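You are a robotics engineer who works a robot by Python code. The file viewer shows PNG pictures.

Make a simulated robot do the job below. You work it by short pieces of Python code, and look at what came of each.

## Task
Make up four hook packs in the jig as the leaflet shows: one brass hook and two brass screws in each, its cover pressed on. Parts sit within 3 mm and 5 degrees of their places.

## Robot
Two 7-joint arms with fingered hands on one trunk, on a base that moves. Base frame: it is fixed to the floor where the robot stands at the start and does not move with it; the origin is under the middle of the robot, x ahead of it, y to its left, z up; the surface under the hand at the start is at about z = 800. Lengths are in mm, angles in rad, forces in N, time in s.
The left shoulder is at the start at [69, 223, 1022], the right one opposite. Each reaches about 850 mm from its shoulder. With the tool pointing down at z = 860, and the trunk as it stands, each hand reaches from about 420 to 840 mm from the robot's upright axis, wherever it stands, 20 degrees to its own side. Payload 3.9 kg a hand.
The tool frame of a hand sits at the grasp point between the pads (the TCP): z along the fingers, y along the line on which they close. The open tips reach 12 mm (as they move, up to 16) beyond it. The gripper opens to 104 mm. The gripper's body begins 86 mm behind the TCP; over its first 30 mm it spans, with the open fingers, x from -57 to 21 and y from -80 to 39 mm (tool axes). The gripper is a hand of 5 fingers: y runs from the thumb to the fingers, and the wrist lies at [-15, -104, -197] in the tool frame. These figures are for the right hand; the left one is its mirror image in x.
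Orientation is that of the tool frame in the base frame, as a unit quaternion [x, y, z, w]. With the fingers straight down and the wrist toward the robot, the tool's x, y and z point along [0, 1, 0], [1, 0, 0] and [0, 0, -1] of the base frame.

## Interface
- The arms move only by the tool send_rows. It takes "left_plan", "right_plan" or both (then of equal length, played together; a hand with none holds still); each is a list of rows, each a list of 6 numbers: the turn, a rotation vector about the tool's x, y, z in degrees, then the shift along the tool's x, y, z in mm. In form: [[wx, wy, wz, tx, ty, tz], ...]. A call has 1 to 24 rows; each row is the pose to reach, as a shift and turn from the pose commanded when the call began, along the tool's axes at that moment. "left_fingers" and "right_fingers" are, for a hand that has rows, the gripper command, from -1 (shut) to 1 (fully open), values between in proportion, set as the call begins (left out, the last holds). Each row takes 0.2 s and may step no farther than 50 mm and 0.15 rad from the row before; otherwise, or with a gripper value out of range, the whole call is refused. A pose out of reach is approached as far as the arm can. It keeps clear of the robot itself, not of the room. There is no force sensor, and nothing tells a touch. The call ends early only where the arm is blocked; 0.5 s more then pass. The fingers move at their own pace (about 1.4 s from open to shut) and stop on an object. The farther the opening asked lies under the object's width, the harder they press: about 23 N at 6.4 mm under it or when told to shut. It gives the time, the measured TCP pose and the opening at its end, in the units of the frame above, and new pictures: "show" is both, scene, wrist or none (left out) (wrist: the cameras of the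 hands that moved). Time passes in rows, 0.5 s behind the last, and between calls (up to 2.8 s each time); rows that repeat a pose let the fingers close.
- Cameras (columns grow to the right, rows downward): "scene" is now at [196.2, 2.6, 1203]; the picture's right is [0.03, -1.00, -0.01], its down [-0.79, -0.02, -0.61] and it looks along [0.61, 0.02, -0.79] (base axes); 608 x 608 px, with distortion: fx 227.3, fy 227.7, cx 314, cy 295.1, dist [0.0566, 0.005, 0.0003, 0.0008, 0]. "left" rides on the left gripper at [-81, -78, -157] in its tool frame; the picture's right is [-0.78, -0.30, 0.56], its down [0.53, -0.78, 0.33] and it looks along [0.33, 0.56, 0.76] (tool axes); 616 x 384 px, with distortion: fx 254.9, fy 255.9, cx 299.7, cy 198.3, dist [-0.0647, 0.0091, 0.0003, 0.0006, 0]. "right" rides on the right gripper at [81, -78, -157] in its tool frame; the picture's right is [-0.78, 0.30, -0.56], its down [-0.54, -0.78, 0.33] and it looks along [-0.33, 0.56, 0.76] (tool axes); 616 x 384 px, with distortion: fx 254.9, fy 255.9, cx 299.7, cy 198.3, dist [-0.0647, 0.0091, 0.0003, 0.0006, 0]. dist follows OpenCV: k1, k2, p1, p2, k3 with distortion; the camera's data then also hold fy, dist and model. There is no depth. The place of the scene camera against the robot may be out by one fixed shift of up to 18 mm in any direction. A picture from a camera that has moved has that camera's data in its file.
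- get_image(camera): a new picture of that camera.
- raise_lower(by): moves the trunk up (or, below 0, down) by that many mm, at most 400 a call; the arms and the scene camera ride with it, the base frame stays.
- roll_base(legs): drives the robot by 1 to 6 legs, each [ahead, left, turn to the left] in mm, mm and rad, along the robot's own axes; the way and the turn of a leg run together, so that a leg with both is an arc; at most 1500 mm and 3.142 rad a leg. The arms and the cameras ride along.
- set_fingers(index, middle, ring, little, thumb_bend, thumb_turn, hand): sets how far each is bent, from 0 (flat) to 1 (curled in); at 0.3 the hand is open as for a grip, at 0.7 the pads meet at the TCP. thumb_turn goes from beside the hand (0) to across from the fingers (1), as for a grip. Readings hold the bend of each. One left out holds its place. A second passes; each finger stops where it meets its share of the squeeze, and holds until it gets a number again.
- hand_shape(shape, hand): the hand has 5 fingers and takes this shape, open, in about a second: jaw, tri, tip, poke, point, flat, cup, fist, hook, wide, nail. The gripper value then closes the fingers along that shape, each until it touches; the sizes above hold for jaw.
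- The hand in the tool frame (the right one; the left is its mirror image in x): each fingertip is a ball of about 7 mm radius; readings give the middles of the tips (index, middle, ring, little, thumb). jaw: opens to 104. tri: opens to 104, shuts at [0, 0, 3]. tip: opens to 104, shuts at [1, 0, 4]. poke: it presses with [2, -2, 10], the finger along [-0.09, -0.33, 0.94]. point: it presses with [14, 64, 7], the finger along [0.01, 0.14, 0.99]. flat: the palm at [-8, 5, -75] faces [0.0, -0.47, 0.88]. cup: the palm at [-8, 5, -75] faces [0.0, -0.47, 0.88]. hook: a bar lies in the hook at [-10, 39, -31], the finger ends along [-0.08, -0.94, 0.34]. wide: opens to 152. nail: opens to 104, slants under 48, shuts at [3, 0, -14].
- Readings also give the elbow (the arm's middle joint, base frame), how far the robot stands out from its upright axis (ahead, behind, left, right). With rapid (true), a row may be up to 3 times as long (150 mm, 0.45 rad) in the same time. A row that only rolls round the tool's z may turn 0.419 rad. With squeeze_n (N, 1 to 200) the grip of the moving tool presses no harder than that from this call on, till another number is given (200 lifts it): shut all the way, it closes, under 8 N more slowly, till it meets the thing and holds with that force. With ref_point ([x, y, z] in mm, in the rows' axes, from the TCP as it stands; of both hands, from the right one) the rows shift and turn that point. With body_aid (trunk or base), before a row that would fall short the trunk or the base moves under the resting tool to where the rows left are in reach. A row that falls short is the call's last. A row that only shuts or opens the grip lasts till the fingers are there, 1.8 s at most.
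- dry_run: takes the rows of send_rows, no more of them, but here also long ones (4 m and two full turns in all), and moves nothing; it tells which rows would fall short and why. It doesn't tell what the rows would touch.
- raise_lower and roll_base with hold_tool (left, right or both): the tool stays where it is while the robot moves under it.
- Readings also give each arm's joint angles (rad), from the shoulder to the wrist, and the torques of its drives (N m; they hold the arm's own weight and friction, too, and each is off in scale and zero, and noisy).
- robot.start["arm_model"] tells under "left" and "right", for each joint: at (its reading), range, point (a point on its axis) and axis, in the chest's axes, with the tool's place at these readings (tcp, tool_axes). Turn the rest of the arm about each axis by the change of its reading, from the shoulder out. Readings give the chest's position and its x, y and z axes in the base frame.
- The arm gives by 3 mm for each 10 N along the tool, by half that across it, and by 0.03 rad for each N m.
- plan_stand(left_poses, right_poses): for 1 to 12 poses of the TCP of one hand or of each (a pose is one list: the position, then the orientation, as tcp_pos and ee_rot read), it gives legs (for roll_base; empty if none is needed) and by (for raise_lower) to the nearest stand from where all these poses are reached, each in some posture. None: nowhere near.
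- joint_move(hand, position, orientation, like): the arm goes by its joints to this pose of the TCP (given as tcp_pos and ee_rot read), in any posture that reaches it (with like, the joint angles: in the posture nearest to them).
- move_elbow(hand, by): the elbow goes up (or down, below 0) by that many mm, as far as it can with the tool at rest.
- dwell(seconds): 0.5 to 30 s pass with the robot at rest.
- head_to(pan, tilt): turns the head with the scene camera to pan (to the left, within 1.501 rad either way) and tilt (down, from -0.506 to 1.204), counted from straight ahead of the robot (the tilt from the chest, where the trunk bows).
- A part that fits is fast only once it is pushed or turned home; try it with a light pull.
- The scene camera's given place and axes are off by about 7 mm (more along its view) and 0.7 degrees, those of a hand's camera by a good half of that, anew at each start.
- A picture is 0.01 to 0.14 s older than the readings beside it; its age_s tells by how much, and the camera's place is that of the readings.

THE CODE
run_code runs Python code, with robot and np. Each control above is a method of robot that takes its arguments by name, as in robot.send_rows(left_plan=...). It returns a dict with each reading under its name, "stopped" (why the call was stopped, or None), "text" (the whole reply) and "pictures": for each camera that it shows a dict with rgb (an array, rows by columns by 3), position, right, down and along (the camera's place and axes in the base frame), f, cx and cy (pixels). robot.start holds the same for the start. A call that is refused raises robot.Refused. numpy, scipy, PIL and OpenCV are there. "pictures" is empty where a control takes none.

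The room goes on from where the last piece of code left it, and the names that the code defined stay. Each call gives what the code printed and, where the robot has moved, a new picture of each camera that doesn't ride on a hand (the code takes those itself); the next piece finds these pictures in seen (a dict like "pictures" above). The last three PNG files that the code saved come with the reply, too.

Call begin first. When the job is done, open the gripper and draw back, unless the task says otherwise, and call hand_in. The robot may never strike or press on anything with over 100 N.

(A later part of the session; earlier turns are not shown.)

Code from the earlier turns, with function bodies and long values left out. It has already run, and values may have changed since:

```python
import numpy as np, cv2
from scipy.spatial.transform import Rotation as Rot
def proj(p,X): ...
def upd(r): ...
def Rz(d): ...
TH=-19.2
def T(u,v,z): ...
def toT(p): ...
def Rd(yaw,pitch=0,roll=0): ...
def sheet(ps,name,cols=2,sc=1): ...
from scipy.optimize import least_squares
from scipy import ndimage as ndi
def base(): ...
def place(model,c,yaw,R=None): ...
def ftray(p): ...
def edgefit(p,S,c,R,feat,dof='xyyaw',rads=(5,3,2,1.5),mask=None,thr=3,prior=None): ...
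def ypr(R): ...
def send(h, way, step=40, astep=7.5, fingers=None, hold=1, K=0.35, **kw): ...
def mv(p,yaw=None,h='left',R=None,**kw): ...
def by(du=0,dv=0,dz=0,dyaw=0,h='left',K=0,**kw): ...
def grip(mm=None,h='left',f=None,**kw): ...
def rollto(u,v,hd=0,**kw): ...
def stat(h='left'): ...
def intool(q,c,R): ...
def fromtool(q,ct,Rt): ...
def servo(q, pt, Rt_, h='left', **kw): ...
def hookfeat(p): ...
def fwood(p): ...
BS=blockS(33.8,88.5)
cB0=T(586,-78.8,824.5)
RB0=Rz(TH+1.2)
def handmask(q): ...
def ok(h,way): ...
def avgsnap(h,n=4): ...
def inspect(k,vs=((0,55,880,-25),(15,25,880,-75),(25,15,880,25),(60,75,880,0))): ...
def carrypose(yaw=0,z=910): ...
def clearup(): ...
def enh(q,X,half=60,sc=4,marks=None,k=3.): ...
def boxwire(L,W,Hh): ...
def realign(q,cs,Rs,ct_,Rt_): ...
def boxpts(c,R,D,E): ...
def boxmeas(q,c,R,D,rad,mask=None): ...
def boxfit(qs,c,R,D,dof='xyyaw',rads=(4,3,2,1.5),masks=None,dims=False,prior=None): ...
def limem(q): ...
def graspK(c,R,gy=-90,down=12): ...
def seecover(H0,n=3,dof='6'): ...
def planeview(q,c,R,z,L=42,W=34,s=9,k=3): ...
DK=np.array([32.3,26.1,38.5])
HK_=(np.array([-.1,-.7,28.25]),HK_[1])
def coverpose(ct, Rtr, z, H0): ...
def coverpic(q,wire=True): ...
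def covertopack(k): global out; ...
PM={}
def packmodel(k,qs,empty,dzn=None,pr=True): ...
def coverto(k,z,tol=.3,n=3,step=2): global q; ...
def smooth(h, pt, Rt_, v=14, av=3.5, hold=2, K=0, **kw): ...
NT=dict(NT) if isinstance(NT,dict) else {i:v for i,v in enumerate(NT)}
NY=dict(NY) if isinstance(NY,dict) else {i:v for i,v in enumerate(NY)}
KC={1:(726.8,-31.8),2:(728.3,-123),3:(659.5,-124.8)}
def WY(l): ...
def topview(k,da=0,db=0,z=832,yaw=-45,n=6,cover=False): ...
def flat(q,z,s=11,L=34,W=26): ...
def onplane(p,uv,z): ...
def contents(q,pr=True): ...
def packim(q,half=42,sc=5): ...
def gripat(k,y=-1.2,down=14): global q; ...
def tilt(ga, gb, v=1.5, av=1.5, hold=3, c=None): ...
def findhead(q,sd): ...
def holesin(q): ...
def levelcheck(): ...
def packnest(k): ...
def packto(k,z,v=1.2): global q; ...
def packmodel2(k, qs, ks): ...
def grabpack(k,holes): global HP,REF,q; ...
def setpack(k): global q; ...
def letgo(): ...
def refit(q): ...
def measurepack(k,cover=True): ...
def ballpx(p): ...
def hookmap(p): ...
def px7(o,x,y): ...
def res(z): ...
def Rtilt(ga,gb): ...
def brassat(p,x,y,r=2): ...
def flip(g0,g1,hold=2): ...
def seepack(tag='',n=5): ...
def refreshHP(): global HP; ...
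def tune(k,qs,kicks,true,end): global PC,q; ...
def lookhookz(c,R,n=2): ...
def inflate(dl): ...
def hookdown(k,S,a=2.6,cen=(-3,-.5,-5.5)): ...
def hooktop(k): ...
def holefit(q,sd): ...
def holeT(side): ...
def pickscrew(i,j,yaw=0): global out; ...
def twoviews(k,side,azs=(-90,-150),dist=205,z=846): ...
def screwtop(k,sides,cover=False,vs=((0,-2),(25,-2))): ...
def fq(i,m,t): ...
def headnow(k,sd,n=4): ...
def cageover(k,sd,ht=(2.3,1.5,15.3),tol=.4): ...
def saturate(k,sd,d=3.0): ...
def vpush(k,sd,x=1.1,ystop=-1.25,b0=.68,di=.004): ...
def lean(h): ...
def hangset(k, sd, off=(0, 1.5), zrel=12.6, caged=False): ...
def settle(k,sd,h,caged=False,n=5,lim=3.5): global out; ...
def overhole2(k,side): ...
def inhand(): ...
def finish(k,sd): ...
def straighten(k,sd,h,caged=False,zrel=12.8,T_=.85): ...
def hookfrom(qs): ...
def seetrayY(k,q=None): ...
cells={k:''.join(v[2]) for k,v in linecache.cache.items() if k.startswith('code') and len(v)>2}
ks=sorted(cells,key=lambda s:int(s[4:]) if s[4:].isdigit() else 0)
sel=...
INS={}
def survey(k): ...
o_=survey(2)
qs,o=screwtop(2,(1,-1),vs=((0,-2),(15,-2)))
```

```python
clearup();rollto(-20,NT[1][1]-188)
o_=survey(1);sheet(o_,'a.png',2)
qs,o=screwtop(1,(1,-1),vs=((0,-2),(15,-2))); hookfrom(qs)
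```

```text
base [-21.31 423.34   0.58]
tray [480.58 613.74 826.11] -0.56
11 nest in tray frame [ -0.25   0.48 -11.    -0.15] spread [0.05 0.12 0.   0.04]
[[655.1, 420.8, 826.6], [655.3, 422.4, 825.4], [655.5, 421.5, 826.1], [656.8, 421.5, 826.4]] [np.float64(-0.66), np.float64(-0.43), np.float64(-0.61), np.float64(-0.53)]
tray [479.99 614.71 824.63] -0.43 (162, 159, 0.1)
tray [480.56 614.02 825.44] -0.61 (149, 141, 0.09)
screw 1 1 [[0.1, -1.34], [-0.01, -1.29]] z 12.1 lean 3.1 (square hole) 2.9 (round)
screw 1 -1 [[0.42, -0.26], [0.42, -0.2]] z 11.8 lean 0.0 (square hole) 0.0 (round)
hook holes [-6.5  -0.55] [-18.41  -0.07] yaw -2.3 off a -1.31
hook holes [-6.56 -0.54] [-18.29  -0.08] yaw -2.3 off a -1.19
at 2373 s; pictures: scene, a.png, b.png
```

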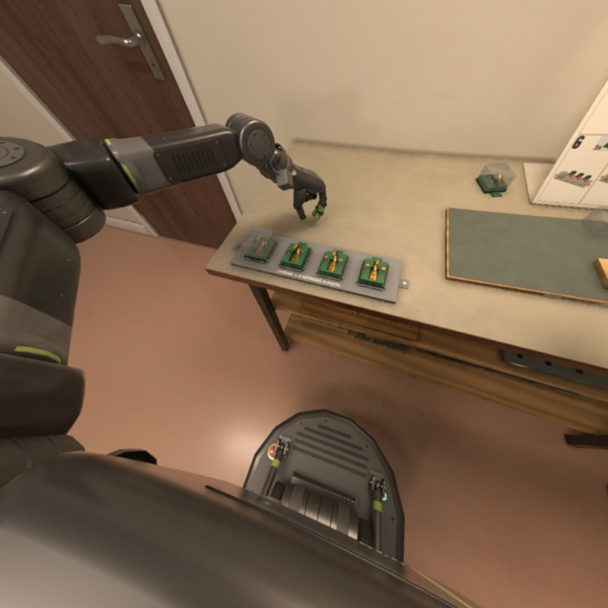

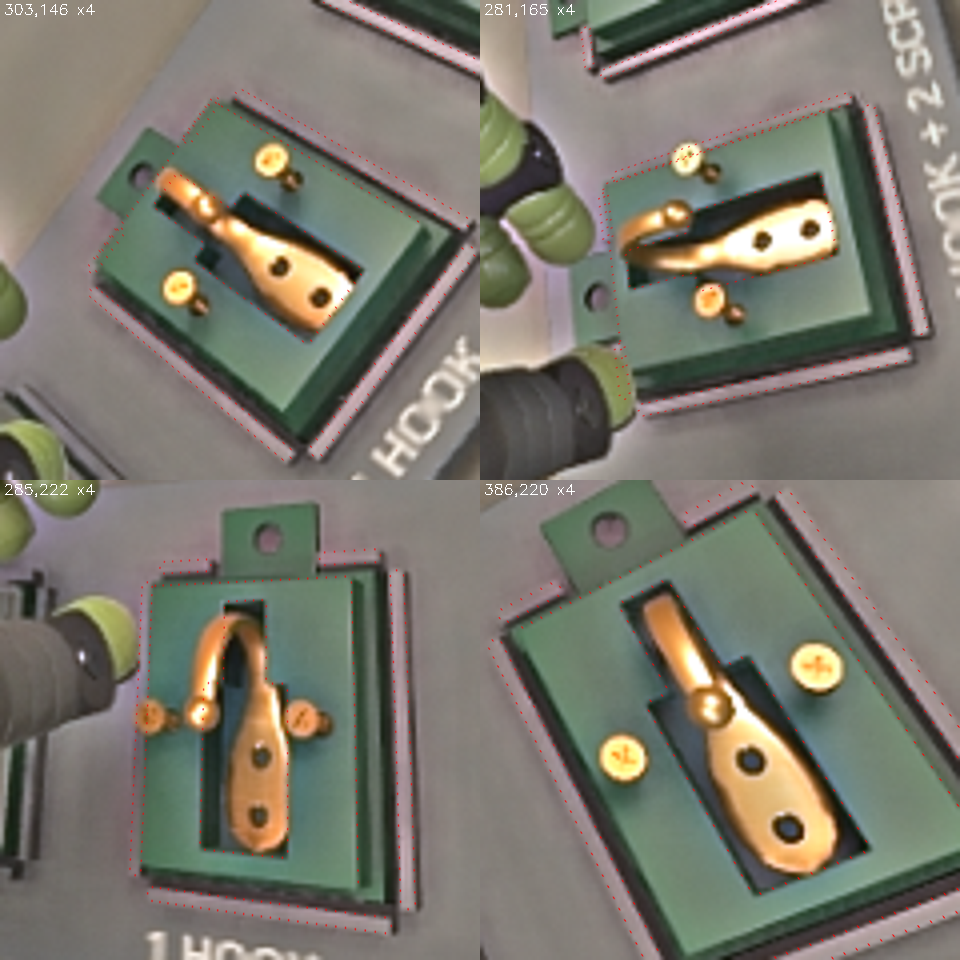

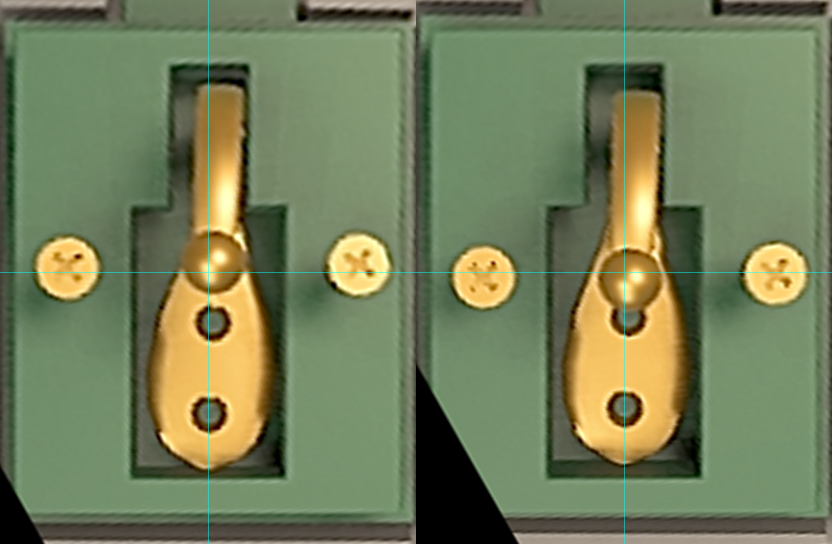

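```python
clearup();carrypose(0);rollto(30,-100)
upd(robot.hand_shape(shape='tri',hand='left'));grip(66,squeeze_n=5)
KV=[]
for p,y in [((690,-30,915),0),((700,-40,905),-45),((700,-60,905),-90),((680,-100,905),-60),((680,-90,910),-15),((690,-60,905),30)]:
    if ok('left',[(T(*p),Rd(y))]):
        mv(p,y,hold=2);KV.append(avgsnap('left',4))
KP={j:(T(*KC[j],810.2),Rz(TH+90)) for j in KC}
def kmarks(): return sum([place(boxwire(*DK),KP[j][0],0,KP[j][1]) for j in KP],[])
sheet([enh(q,T(700,-80,830),120,2,kmarks(),2) for q in KV],'a.png',3)
```

```text
base [ 26.47 -97.31   0.12]
at 2393 s; pictures: scene, a.png
```

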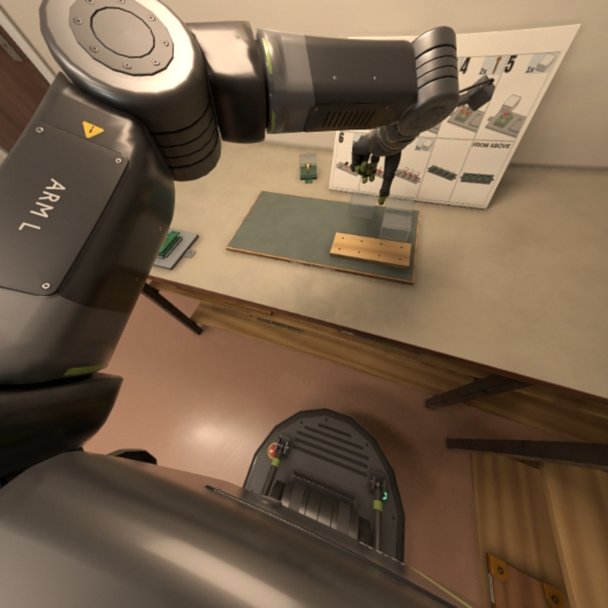

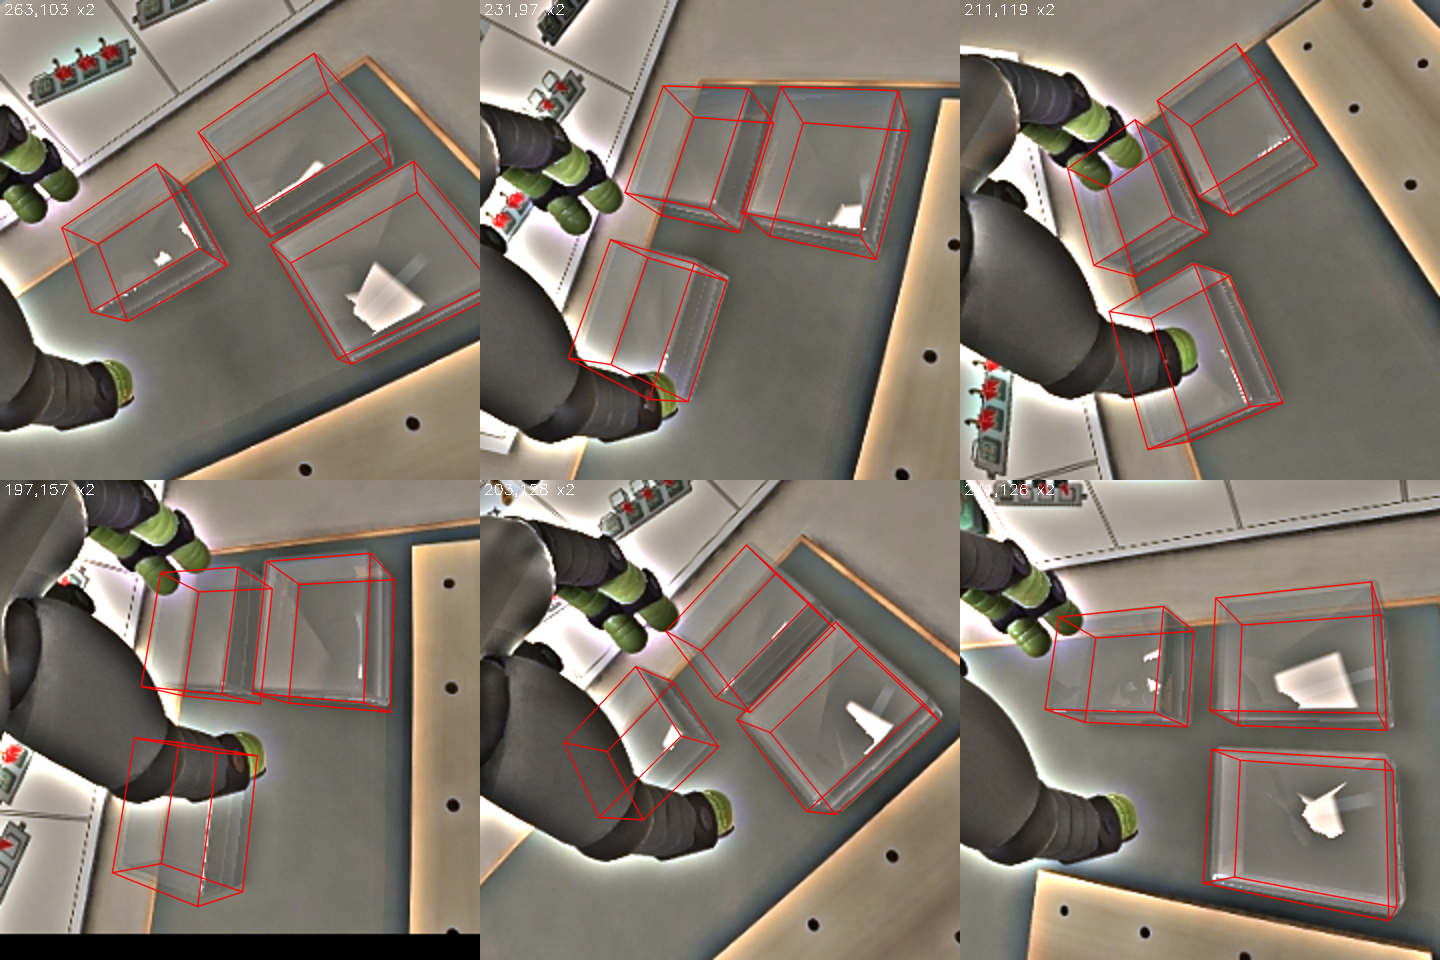

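```python
def toblock(q):
    m=ndi.binary_dilation(handmask(q),iterations=2)
    c,R,st=edgefit(q,BS,cB0,RB0,fwood(q),dof='xy',thr=10,mask=m,rads=(6,4,3,2))
    c,R,st=edgefit(q,BS,c,R,fwood(q),dof='xyzyaw',thr=10,mask=m,rads=(2,1.5,1.5));print('block',toT(c-cB0),(ypr(R)[0]-ypr(RB0)[0]).round(2),st)
    return realign(q,c,R,cB0,RB0)
KB=[toblock(q) for q in KV];KM=[limem(q)|handmask(q) for q in KV]
for j in KP:
    c,R,_,st=boxfit(KB,*KP[j],DK,dof='xyyaw',masks=KM);KP[j]=(c,R);print(j,toT(c),ypr(R),st)
    c2,R2,D2,st=boxfit(KB,c,R,DK,dof='xyyaw',masks=KM,dims=True,rads=(2,1.5));print('   dims',toT(c2),ypr(R2),D2,st)
sheet([enh(q,KP[1][0]+[0,0,20],60,4,kmarks(),2) for q in KB],'a.png',3)
```

```text
block [-0.55 -0.84  0.46] -0.12 (98, 98, 0.04)
block [-1.44 -1.1  -0.43] 0.04 (146, 146, 0.06)
block [-0.52  0.22 -0.1 ] -0.03 (158, 158, 0.03)
block [-0.25 -2.04  0.14] 0.02 (120, 120, 0.08)
block [-1.36 -2.5   1.27] -0.0 (103, 103, 0.02)
block [ 0.55 -2.05  0.46] 0.03 (65, 65, 0.05)
1 [726.61 -32.31 810.2 ] [91.25 -0.    0.  ] (380, 294)
   dims [726.19 -32.94 810.2 ] [91.1 -0.   0. ] [31.65 25.75 39.71] (404, 311)
2 [ 728.34 -123.9   810.2 ] [91.01 -0.    0.  ] (492, 320)
   dims [ 728.01 -123.85  810.2 ] [90.98 -0.    0.  ] [31.93 26.07 39.38] (493, 330)
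3 [ 660.45 -125.12  810.2 ] [91.19 -0.    0.  ] (620, 434)
   dims [ 660.3  -125.04  810.2 ] [91.2 -0.   0. ] [32.18 26.3  38.57] (619, 453)
at 2393 s; pictures: a.png
```

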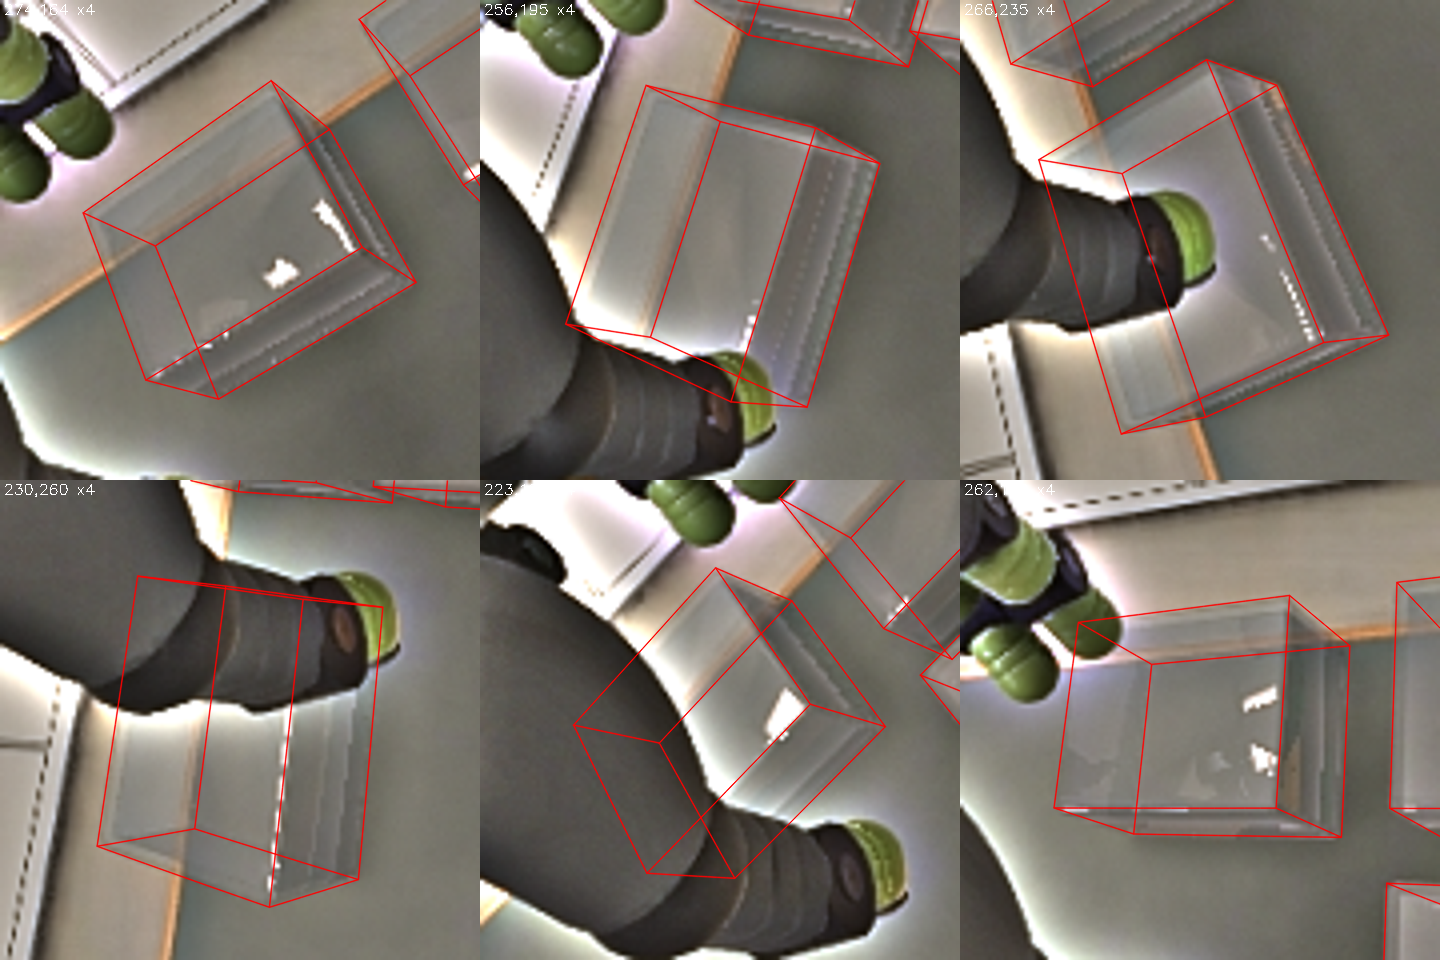

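```python
def tocovers(q,js,rads=(4,3,2,1.5),pr=True):
    # one shift and turn of the picture's world that fits all the covers seen
    m=limem(q)|handmask(q);z=np.zeros(4);piv=KP[js[0]][0]
    def ap(z,j): dR=Rz(z[3]);return piv+z[:3]+dR@(KP[j][0]-piv),dR@KP[j][1],DK
    for rad in rads:
        M=[boxmeas(q,*ap(z,j),rad,m) for j in js]
        f=lambda z:np.r_[np.concatenate([((proj(q,boxpts(*ap(z,j),E))-t)*n).sum(1) for j,(E,t,n) in zip(js,M)]),z[2]*.3,z[3]*1.]
        s_=least_squares(f,z,loss='cauchy',f_scale=max(.3,rad*.2));z=s_.x
    if pr: print('covers',toT(z[:3]),z[3].round(2),len(s_.fun),int((np.abs(s_.fun)<.5).sum()))
    c,R,_=ap(z,js[0]);return realign(q,c,R,*KP[js[0]])
def overcover(js,gy=-90,op=68):
    j=js[0];pt,Rt_=graspK(*KP[j],gy=gy)
    assert ok('left',[(pt+[0,0,65],Rt_),(pt,Rt_)])
    send('left',[(pt+[0,0,65],Rt_)],fingers=op/52-1);send('left',[(pt+[0,0,30],Rt_)],step=15,hold=2)
    for h in (8,0):
        q=tocovers(avgsnap('left',3),js);servo(q,pt+[0,0,h],Rt_,step=8,hold=2)
    q=tocovers(avgsnap('left',5),js);H=intool(q,*KP[j]);print('in tool',H[0],Rot.from_matrix(H[1]@(graspK(np.zeros(3),np.eye(3),gy)[1])).as_rotvec(degrees=True));return q,H
HK0=HK_
q,H=overcover([1,2,3]);sheet([enh(q,KP[1][0]+[0,0,20],70,4,kmarks(),2),enh(q,KP[1][0]+[0,0,20],70,4,None,2)],'a.png',2);stat()
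```

```text
covers [-0.74 -0.32  0.72] 0.01 382 248
covers [ 0.37 -0.84 -1.8 ] 0.34 362 277
covers [-1.   -0.75  0.18] -0.09 394 244
in tool [-0.51 -1.87 28.71] [-0.04  0.25  0.49]
cmd [728.27 -31.99 839.68] err [ 0.16 -0.57  1.12] [ 0.02  0.13 -0.21] w 68.9 tips [[-8.5, 41.6, 4.5], [9.0, 40.9, 3.8], [0.1, -41.6, 3.2]]
at 2398 s; pictures: scene, a.png
```

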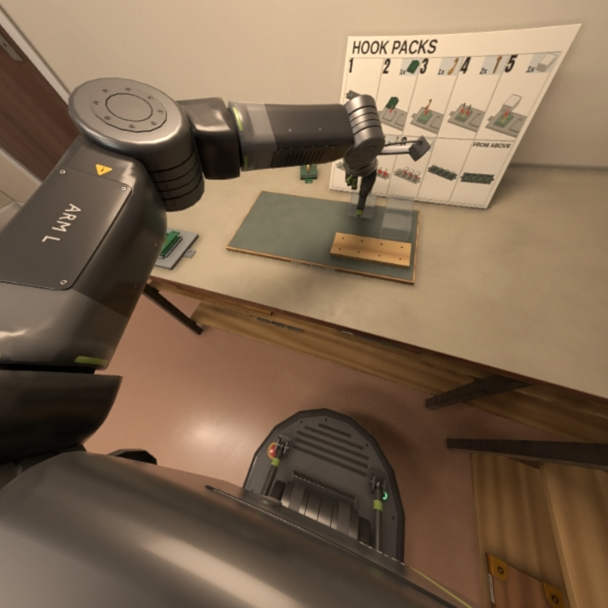

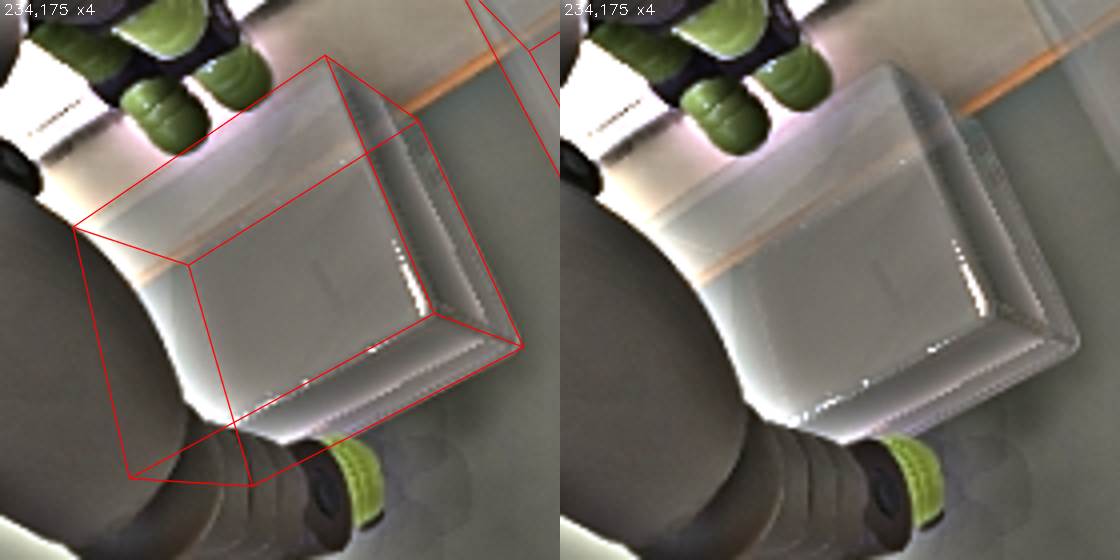

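```python
pt,Rt_=graspK(*KP[1]);servo(q,pt+[0,0,1.2],Rt_,hold=2);q=tocovers(avgsnap('left',5),[1,2,3]);H=intool(q,*KP[1]);print(H[0],Rot.from_matrix(H[1]@HK0[1].T).as_rotvec(degrees=True))
qpre=q
grip(f=-1,squeeze_n=6);by(hold=3);stat();qg=avgsnap('left',5)
out=[enh(qg,fromtool(qg,*H)[0]+[0,0,20],70,4,place(boxwire(*DK),fromtool(qg,*H)[0],0,fromtool(qg,*H)[1]),2)]
by(dz=10,step=4);stat();by(dz=60,step=12);stat()
smooth('left',T(600,100,910),Rd(0),v=25,hold=2);stat()
q,c,R,Hn=seecover(H,5);print(Rot.from_matrix(Hn[1]@HK0[1].T).as_rotvec(degrees=True))
out.append(enh(q,c+[0,0,20],70,4,place(boxwire(*DK),c,0,R),2));sheet(out,'a.png',2)
```

```text
covers [-0.04 -1.   -1.88] 0.26 351 274
[ 0.96  0.49 32.79] [0.21 0.23 0.05]
cmd [727.19 -32.66 842.27] err [-0.41 -1.84 -1.27] [-0.23  0.17  0.28] w 48.8 tips [[-8.2, 31.6, 3.7], [8.9, 30.6, 4.2], [-0.2, -33.8, 3.5]]
cmd [727.19 -32.66 852.27] err [-0.34 -0.23  0.13] [-0.23  0.17  0.28] w 48.8 tips [[-8.2, 31.6, 3.7], [8.9, 30.6, 4.2], [-0.2, -33.8, 3.5]]
cmd [727.19 -32.66 912.27] err [-0.61 -1.59 -0.67] [-0.2   0.01 -0.14] w 48.8 tips [[-8.2, 31.6, 3.7], [8.9, 30.6, 4.2], [-0.2, -33.8, 3.5]]
cmd [600. 100. 910.] err [-0.88 -0.54 -0.7 ] [0.07 0.09 0.08] w 48.7 tips [[-8.7, 30.9, 3.9], [7.6, 31.2, 4.1], [-1.1, -34.6, 2.1]]
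cover [598.19  99.34 876.27] [90.17  0.34 -0.63] (59, 59) in tool [ 0.48 -1.07 32.06]
[-0.56 -0.39  0.03]
at 2407 s; pictures: scene, a.png
```

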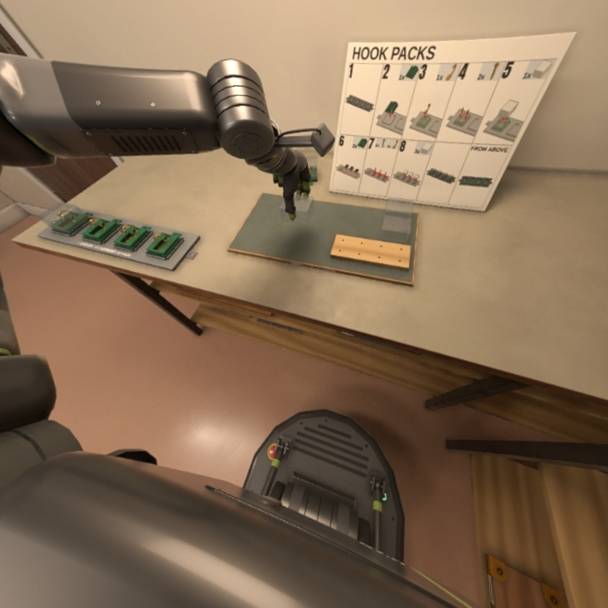

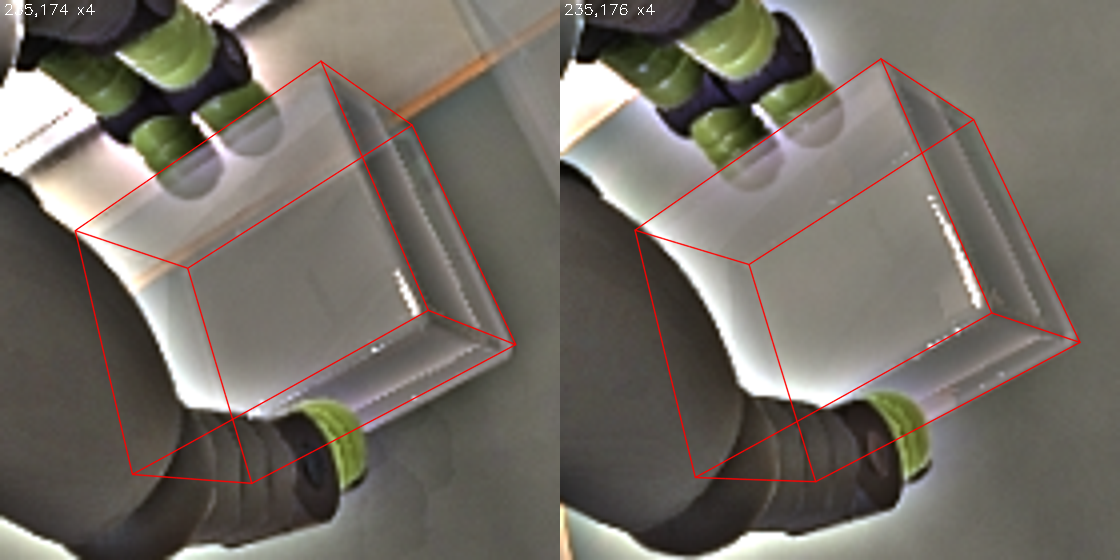

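```python
def coverhand(H,spots,show=True):
    Hs=[];qs=[]
    for p,y in spots:
        smooth('left',T(*p),Rd(y),v=25,av=5,hold=2);q,c,R,Hn=seecover(H,6);Hs.append(Hn);qs.append(q)
    return Hs,qs
def Hmean(Hs): return np.mean([h[0] for h in Hs],0),Rot.from_matrix([h[1] for h in Hs]).mean().as_matrix()
def Hrot(H): return Rot.from_matrix(H[1]@HK0[1].T).as_rotvec(degrees=True)
Hs,qs=coverhand(Hn,[((610,150,900),-45),((590,170,895),-80),((620,120,870),-20)])
for h_ in Hs: print(h_[0],Hrot(h_))
HK_=Hmean(Hs+[Hn]);print(HK_[0],Hrot(HK_))
qa=dict(qs[-1]);qa['f32']=np.exp(np.mean([np.log(a['f32']+1) for a in qs+[q]],0))-1;qa['rgb']=qa['f32'].round().astype(np.uint8)
c,R=fromtool(qa,*HK_);sheet([planeview(qa,c,R,0),planeview(qa,c,R,38.5)],'a.png',2)
```

```text
cover [610.01 150.99 866.58] [44.49  0.13 -0.67] (65, 64) in tool [ 0.82 -1.24 31.86]
cover [590.79 172.39 861.33] [10.59  0.24 -0.07] (66, 61) in tool [ 0.34 -1.11 32.42]
cover [618.4  119.53 836.59] [69.61  0.49 -1.01] (62, 60) in tool [ 0.6  -1.31 31.63]
[ 0.82 -1.24 31.86] [-0.36 -0.04  0.57]
[ 0.34 -1.11 32.42] [ 0.15 -0.23 -0.69]
[ 0.6  -1.31 31.63] [-0.78 -0.46  0.35]
[ 0.56 -1.18 31.99] [-0.39 -0.28  0.06]
at 2418 s; pictures: scene, a.png
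```

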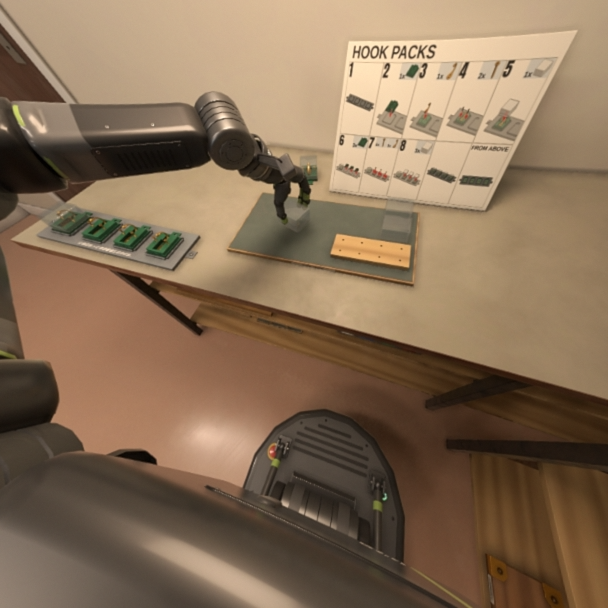

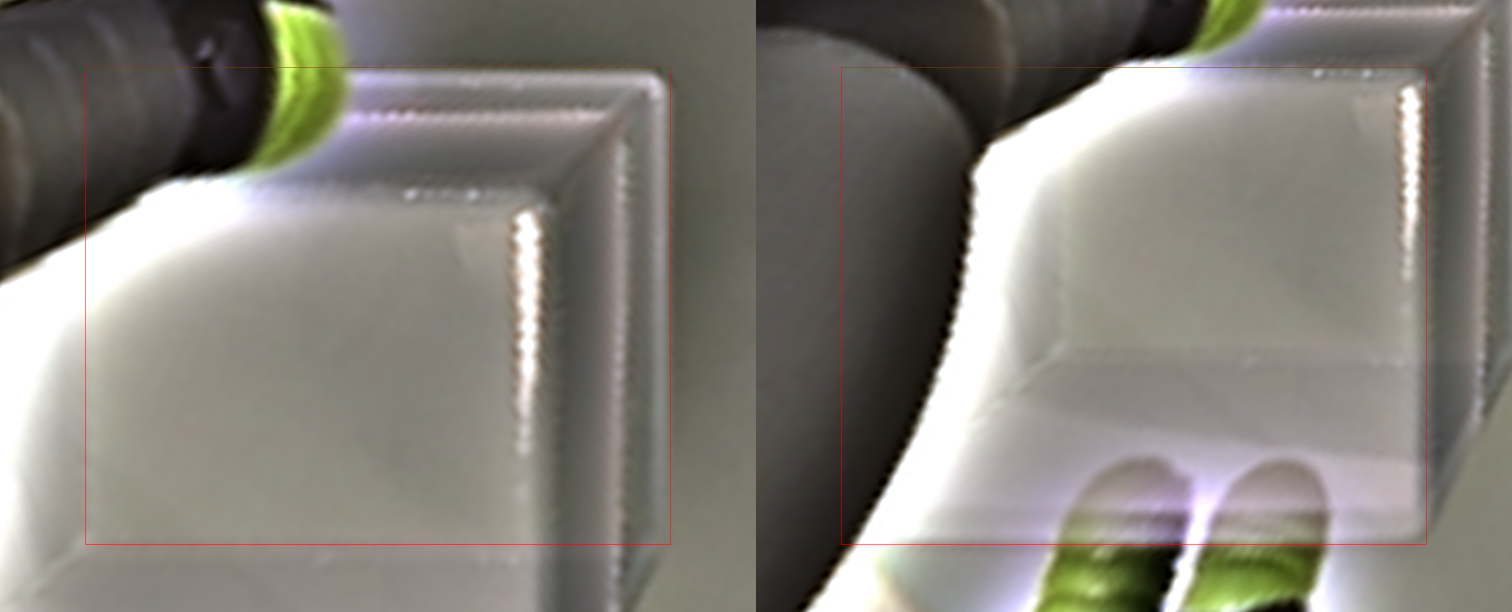

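```python
def carrycover(k):
    b=base();smooth('left',T(b[0]+530,b[1]+280,915),Rd(-60),v=25,av=5,hold=0)
    rollto(-20,NT[k][1]-325);stat()
    q,c,R,Hn=seecover(HK_,4);print(Hrot(Hn));return Hn
Hn=carrycover(1)
assert np.abs(Hn[0]-HK_[0]).max()<1.5
q=covertopack(1);stat()
```

```text
base [-19.47 285.79  -0.17]
cmd [512.98 564.82 915.5 ] err [ 0.49 -0.81  0.8 ] [-0.35  0.22  0.1 ] w 48.5 tips [[-8.7, 30.9, 3.9], [7.6, 31.2, 4.1], [0.7, -34.3, 2.5]]
cover [511.33 567.55 882.85] [29.28  1.04  2.65] (63, 52) in tool [ 0.37 -2.14 30.67]
[ 2.72 -1.22  0.5 ]
tray [479.95 614.11 825.56] -0.59 (368, 364, 0.06) | cover-tray [ 0.62 -0.24 35.03] [ 0.08 -0.2  -0.03]
tray [480.46 614.9  827.02] -0.59 (365, 364, 0.06) | cover-tray [ 0.07  0.63 30.82] [0.06 0.09 0.38]
tray [479.86 614.52 827.05] -0.59 (338, 334, 0.07) | cover-tray [ 0.03 -1.4  15.18] [ 0.06  0.01 -0.06]
tray [479.68 614.7  826.47] -0.49 (306, 297, 0.07) | cover-tray [-0.03  0.34  4.1 ] [-0.   -0.02 -0.07]
tray [480.02 614.94 825.72] -0.64 (312, 301, 0.06) | cover-tray [-0.5  -0.31  3.95] [ 0.06 -0.09  0.01]
cmd [479.17 613.17 862.87] err [-0.69 -0.64  0.33] [0.15 0.03 0.14] w 48.4 tips [[-7.6, 31.0, 4.1], [8.8, 31.0, 3.5], [0.7, -34.3, 2.5]]
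at 2431 s; pictures: scene, a.png
```

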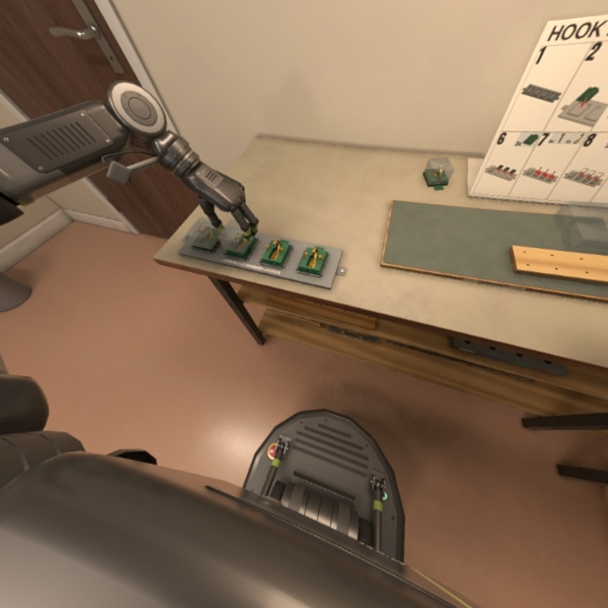

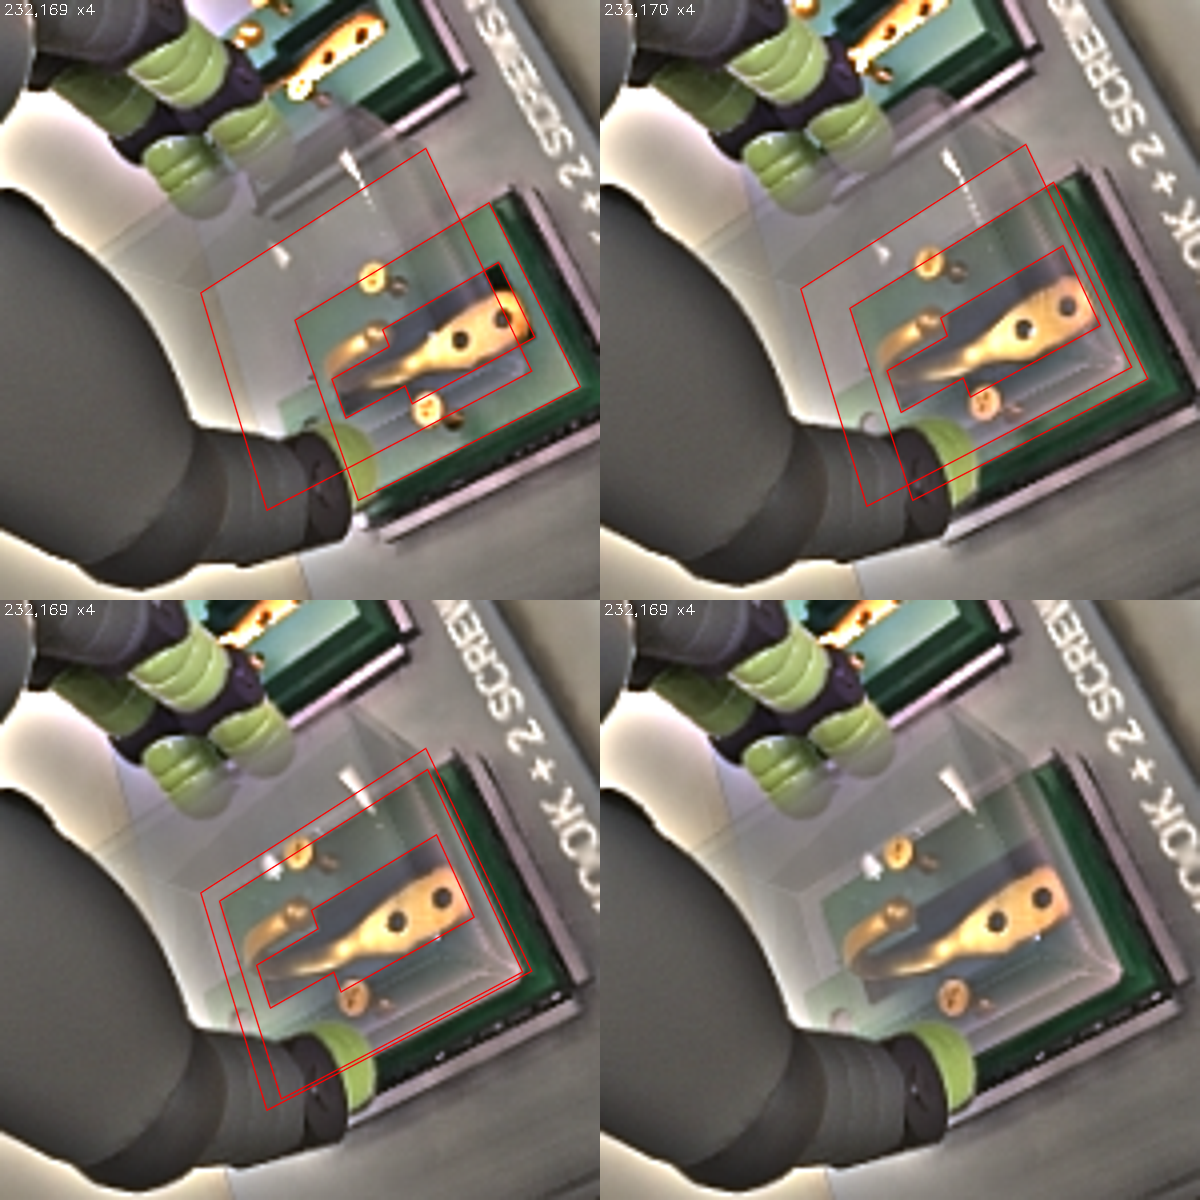

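```python
e=coverto(1,1.8,n=4);print(e)
qq=avgsnap('left',6);c,R=fromtool(qq,*HK_);sheet([planeview(qq,c,R,0,k=2),planeview(qq,c,R,38.5,k=2)],'a.png',2)
```

```text
tray [479.15 615.43 826.15] -0.48 (315, 308, 0.07) | cover-tray [-0.21 -0.52  1.2 ] [ 0.04  0.03 -0.03]
tray [480.62 615.76 826.69] -0.53 (308, 302, 0.07) | cover-tray [ 0.74 -0.5   2.14] [ 0.04 -0.09 -0.03]
tray [479.33 614.66 825.49] -0.61 (314, 306, 0.06) | cover-tray [0.21 0.6  2.14] [0.06 0.01 0.08]
tray [479.39 614.63 828.2 ] -0.57 (321, 314, 0.06) | cover-tray [-0.56 -0.1   1.54] [-0.45  0.08 -0.08]
[-0.56 -0.1   1.54]
at 2434 s; pictures: scene, a.png
```

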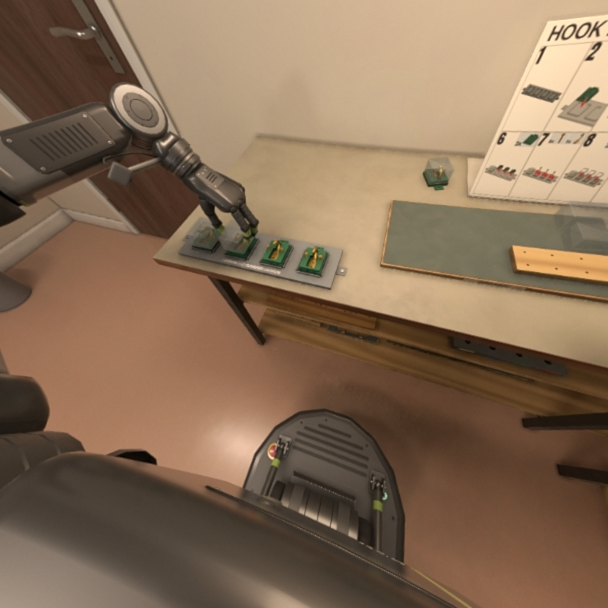

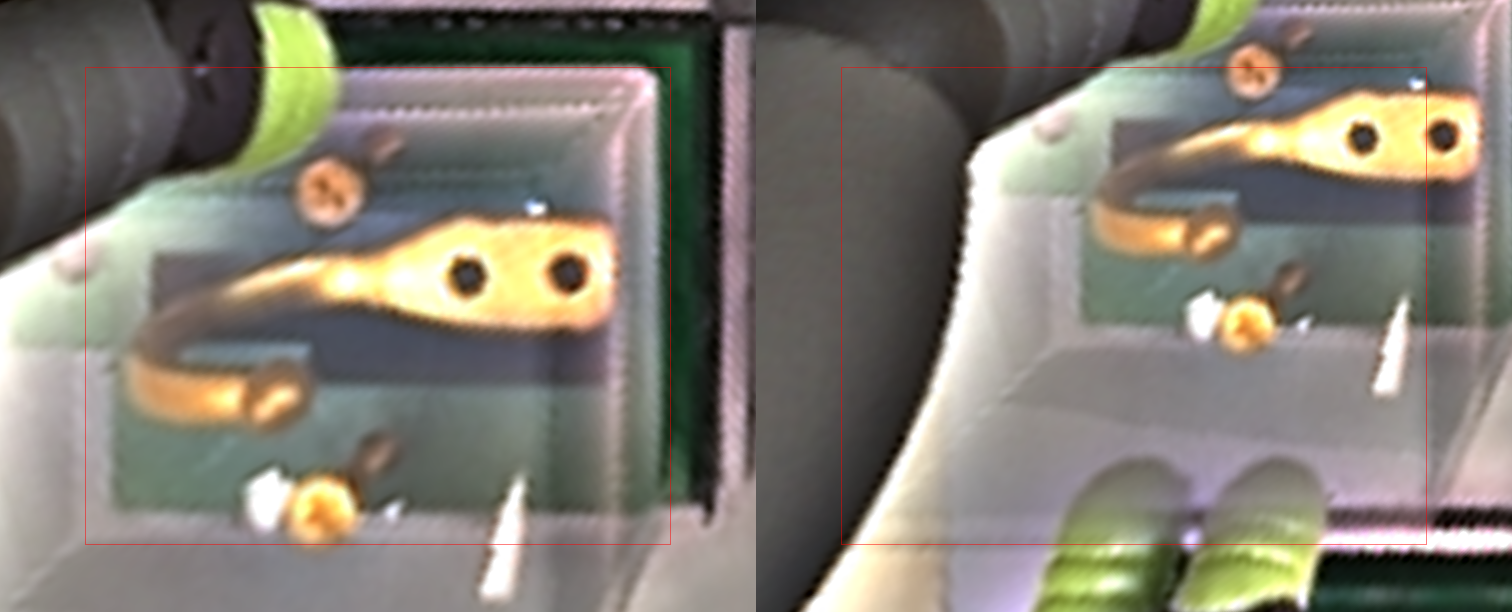

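```python
def rimprof(q,H,pts,nrm,L=3.):
    c,R=fromtool(q,*H);F=np.log(q['f32'].mean(2)+10);ss=np.arange(-L,L+.01,.1);o=[]
    for p in pts:
        P=np.array(p)[None]+ss[:,None]*np.array(nrm)[None];uv=proj(q,P@R.T+c);o.append(ndi.map_coordinates(F,[uv[:,1],uv[:,0]],order=3))
    return ss,np.mean(o,0)
def edgepos(q,H,pts,nrm,L=2.5):
    ss,v=rimprof(q,H,pts,nrm,L);g=-np.gradient(ndi.gaussian_filter1d(v,1.5),ss);i=int(np.argmax(g[3:-3]))+3
    return ss[i]+.1*.5*(g[i-1]-g[i+1])/(g[i-1]-2*g[i]+g[i+1]),g[i]
RIM={'near L':([(-32.3,b,0) for b in np.arange(8,21.1,.5)],(-1,0,0)),'near R':([(-32.3,b,0) for b in np.arange(-18,-4.9,.5)],(-1,0,0)),
     'left':([(a,26.1,0) for a in np.arange(-27,-3,.5)],(0,1,0)),'top R':([(a,-26.1,38.5) for a in np.arange(-28,25,.5) if not -22<a<10],(0,-1,0))}
def rims(q,H): return {n:np.round(edgepos(q,H,*RIM[n]),2) for n in RIM}
for a in qs+[qa,qq]: print(rims(a,HK_))
import matplotlib
```

```text
{'near L': array([-0.45,  0.22]), 'near R': array([-0.31,  0.1 ]), 'left': array([0.2 , 0.28]), 'top R': array([0.07, 0.09])}
{'near L': array([0.52, 0.31]), 'near R': array([0.23, 0.19]), 'left': array([-0.25,  0.25]), 'top R': array([-0.17,  0.06])}
{'near L': array([-0.3 ,  0.21]), 'near R': array([-0.24,  0.11]), 'left': array([0.18, 0.34]), 'top R': array([-0.04,  0.09])}
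{'near L': array([-0.04,  0.16]), 'near R': array([-0.11,  0.08]), 'left': array([0.04, 0.25]), 'top R': array([-0.04,  0.08])}
{'near L': array([-0.9 ,  0.56]), 'near R': array([-0.72,  0.56]), 'left': array([0.76, 1.08]), 'top R': array([1.43, 0.37])}
Traceback (most recent call last):
  File "code236", line 13, in <module>
    import matplotlib
ModuleNotFoundError: No module named 'matplotlib'
at 2434 s; pictures: none, as the robot has not moved
```

```python
def rimfix(q,pr=True):
    global HK_
    r=rims(q,HK_);da=-(r['near L'][0]+r['near R'][0])/2;db=r['left'][0]
    if pr: print('   rim',r['near L'],r['near R'],r['left'])
    if max(abs(da),abs(db))<1.8: HK_=(HK_[0]+HK_[1]@[da,db,0],HK_[1])
    else: print('   rim not trusted')
def coverstate(k):
    global q
    q=avgsnap('left',4);m=ndi.binary_dilation((hookfeat(q)>.5)|handmask(q),iterations=1)
    ct,Rtr,st=edgefit(q,PM[k],T(*NT[k],826),Rz(TH+NY[k]),ftray(q),mask=m,rads=(4,3,2,1.5),dof='xy',thr=1.2)
    ct,Rtr,st=edgefit(q,PM[k],ct,Rtr,ftray(q),mask=m,rads=(2,1.5,1.5),dof='xyzyaw',thr=1.2);q['ct'],q['Rtr']=ct,Rtr
    rimfix(q);c,R=fromtool(q,*HK_);e=(c-ct)@Rtr;print('cover-tray',e,ypr(R)-ypr(Rtr),st,'H',HK_[0]);return e
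def coverstep(k,z,g=.7,step=1):
    e=(fromtool(q,*HK_)[0]-q['ct'])@q['Rtr']
    pt,Rt_=coverpose(q['ct']+q['Rtr']@[*(e[:2]*(1-g)),0],q['Rtr'],z,HK_);servo(q,pt,Rt_,step=step,hold=2);return coverstate(k)
e=coverstate(1)
for i in range(5):
    if np.abs(e[:2]).max()<.35 and e[2]<1.8: break
    e=coverstep(1,1.2)
```

```text
rim [-0.9   0.56] [-0.73  0.55] [0.76 1.08]
cover-tray [0.26 0.66 1.53] [-0.45  0.08 -0.08] (322, 311, 0.07) H [ 1.38 -1.94 32.  ]
   rim [-0.08  0.54] [0.1  0.53] [0.04 0.97]
cover-tray [0.37 0.27 1.29] [ 0.02  0.14 -0.07] (318, 308, 0.07) H [ 1.37 -1.98 32.  ]
   rim [-0.15  0.74] [0.11 0.61] [-0.07  1.09]
cover-tray [-0.99  0.66  0.07] [ 0.06  0.1  -0.06] (309, 298, 0.07) H [ 1.39 -1.91 32.  ]
   rim [-0.03  0.57] [0.08 0.55] [-0.09  0.82]
cover-tray [ 0.13 -0.87  1.85] [0.04 0.16 0.03] (315, 307, 0.05) H [ 1.36 -1.82 32.  ]
   rim [0.05 0.67] [0.1  0.56] [0.18 1.05]
cover-tray [0.17 0.28 0.65] [ 0.04 -0.27  0.16] (319, 310, 0.07) H [ 1.29 -2.   32.  ]
at 2437 s; pictures: scene
```

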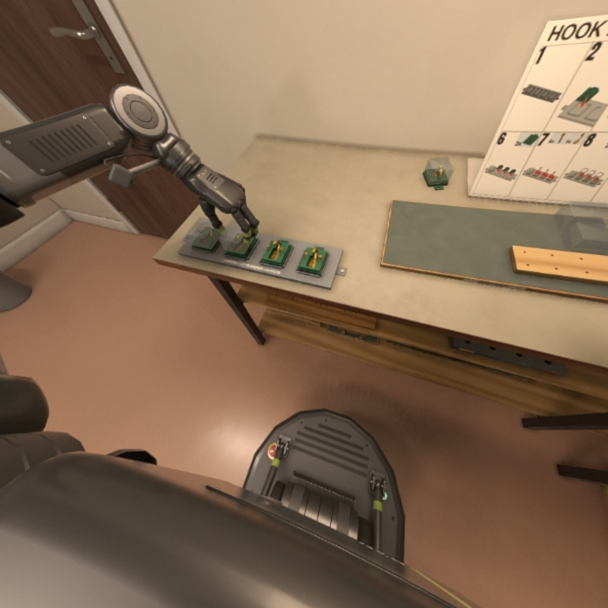

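```python
out=[coverpic(q)]
for z in (-1.5,-3.5,-5.5):
    e=coverstep(1,z,g=.5);stat();out.append(coverpic(q))
    if np.abs(HK_[0]-[1.3,-1.95,32]).max()>1.1: print('cover moved in hand');break
sheet(out,'a.png',2)
```

```text
rim [-0.17  0.8 ] [0.04 0.62] [-0.01  0.91]
cover-tray [-0.41 -0.41 -0.96] [ 0.02  0.16 -0.08] (313, 302, 0.07) H [ 1.35 -1.99 32.  ]
cmd [478.96 613.25 858.54] err [-2.24 -2.39  0.26] [0.13 0.33 0.06] w 48.2 tips [[-7.6, 31.0, 4.1], [8.8, 31.0, 3.5], [-0.5, -34.2, 3.5]]
   rim [0.19 0.83] [0.23 0.59] [-0.21  1.16]
cover-tray [ 0.27  0.22 -3.23] [ 0.08 -0.2   0.16] (306, 299, 0.06) H [ 1.14 -1.78 32.  ]
cmd [479.08 613.41 856.  ] err [-1.18 -0.45  0.2 ] [ 0.25 -0.06  0.07] w 48.2 tips [[-7.6, 31.0, 4.1], [8.8, 31.0, 3.5], [-0.5, -34.2, 3.5]]
   rim [-0.03  0.73] [0.02 0.63] [0.   1.16]
cover-tray [ 0.18 -0.46 -5.88] [ 0.07 -0.14  0.11] (299, 293, 0.06) H [ 1.15 -1.78 32.  ]
cmd [479.06 613.39 853.74] err [-0.37 -0.26 -0.84] [ 0.41 -0.26  0.16] w 48.2 tips [[-7.6, 31.0, 4.1], [8.8, 31.0, 3.5], [-0.5, -34.2, 3.5]]
at 2440 s; pictures: scene, a.png
```

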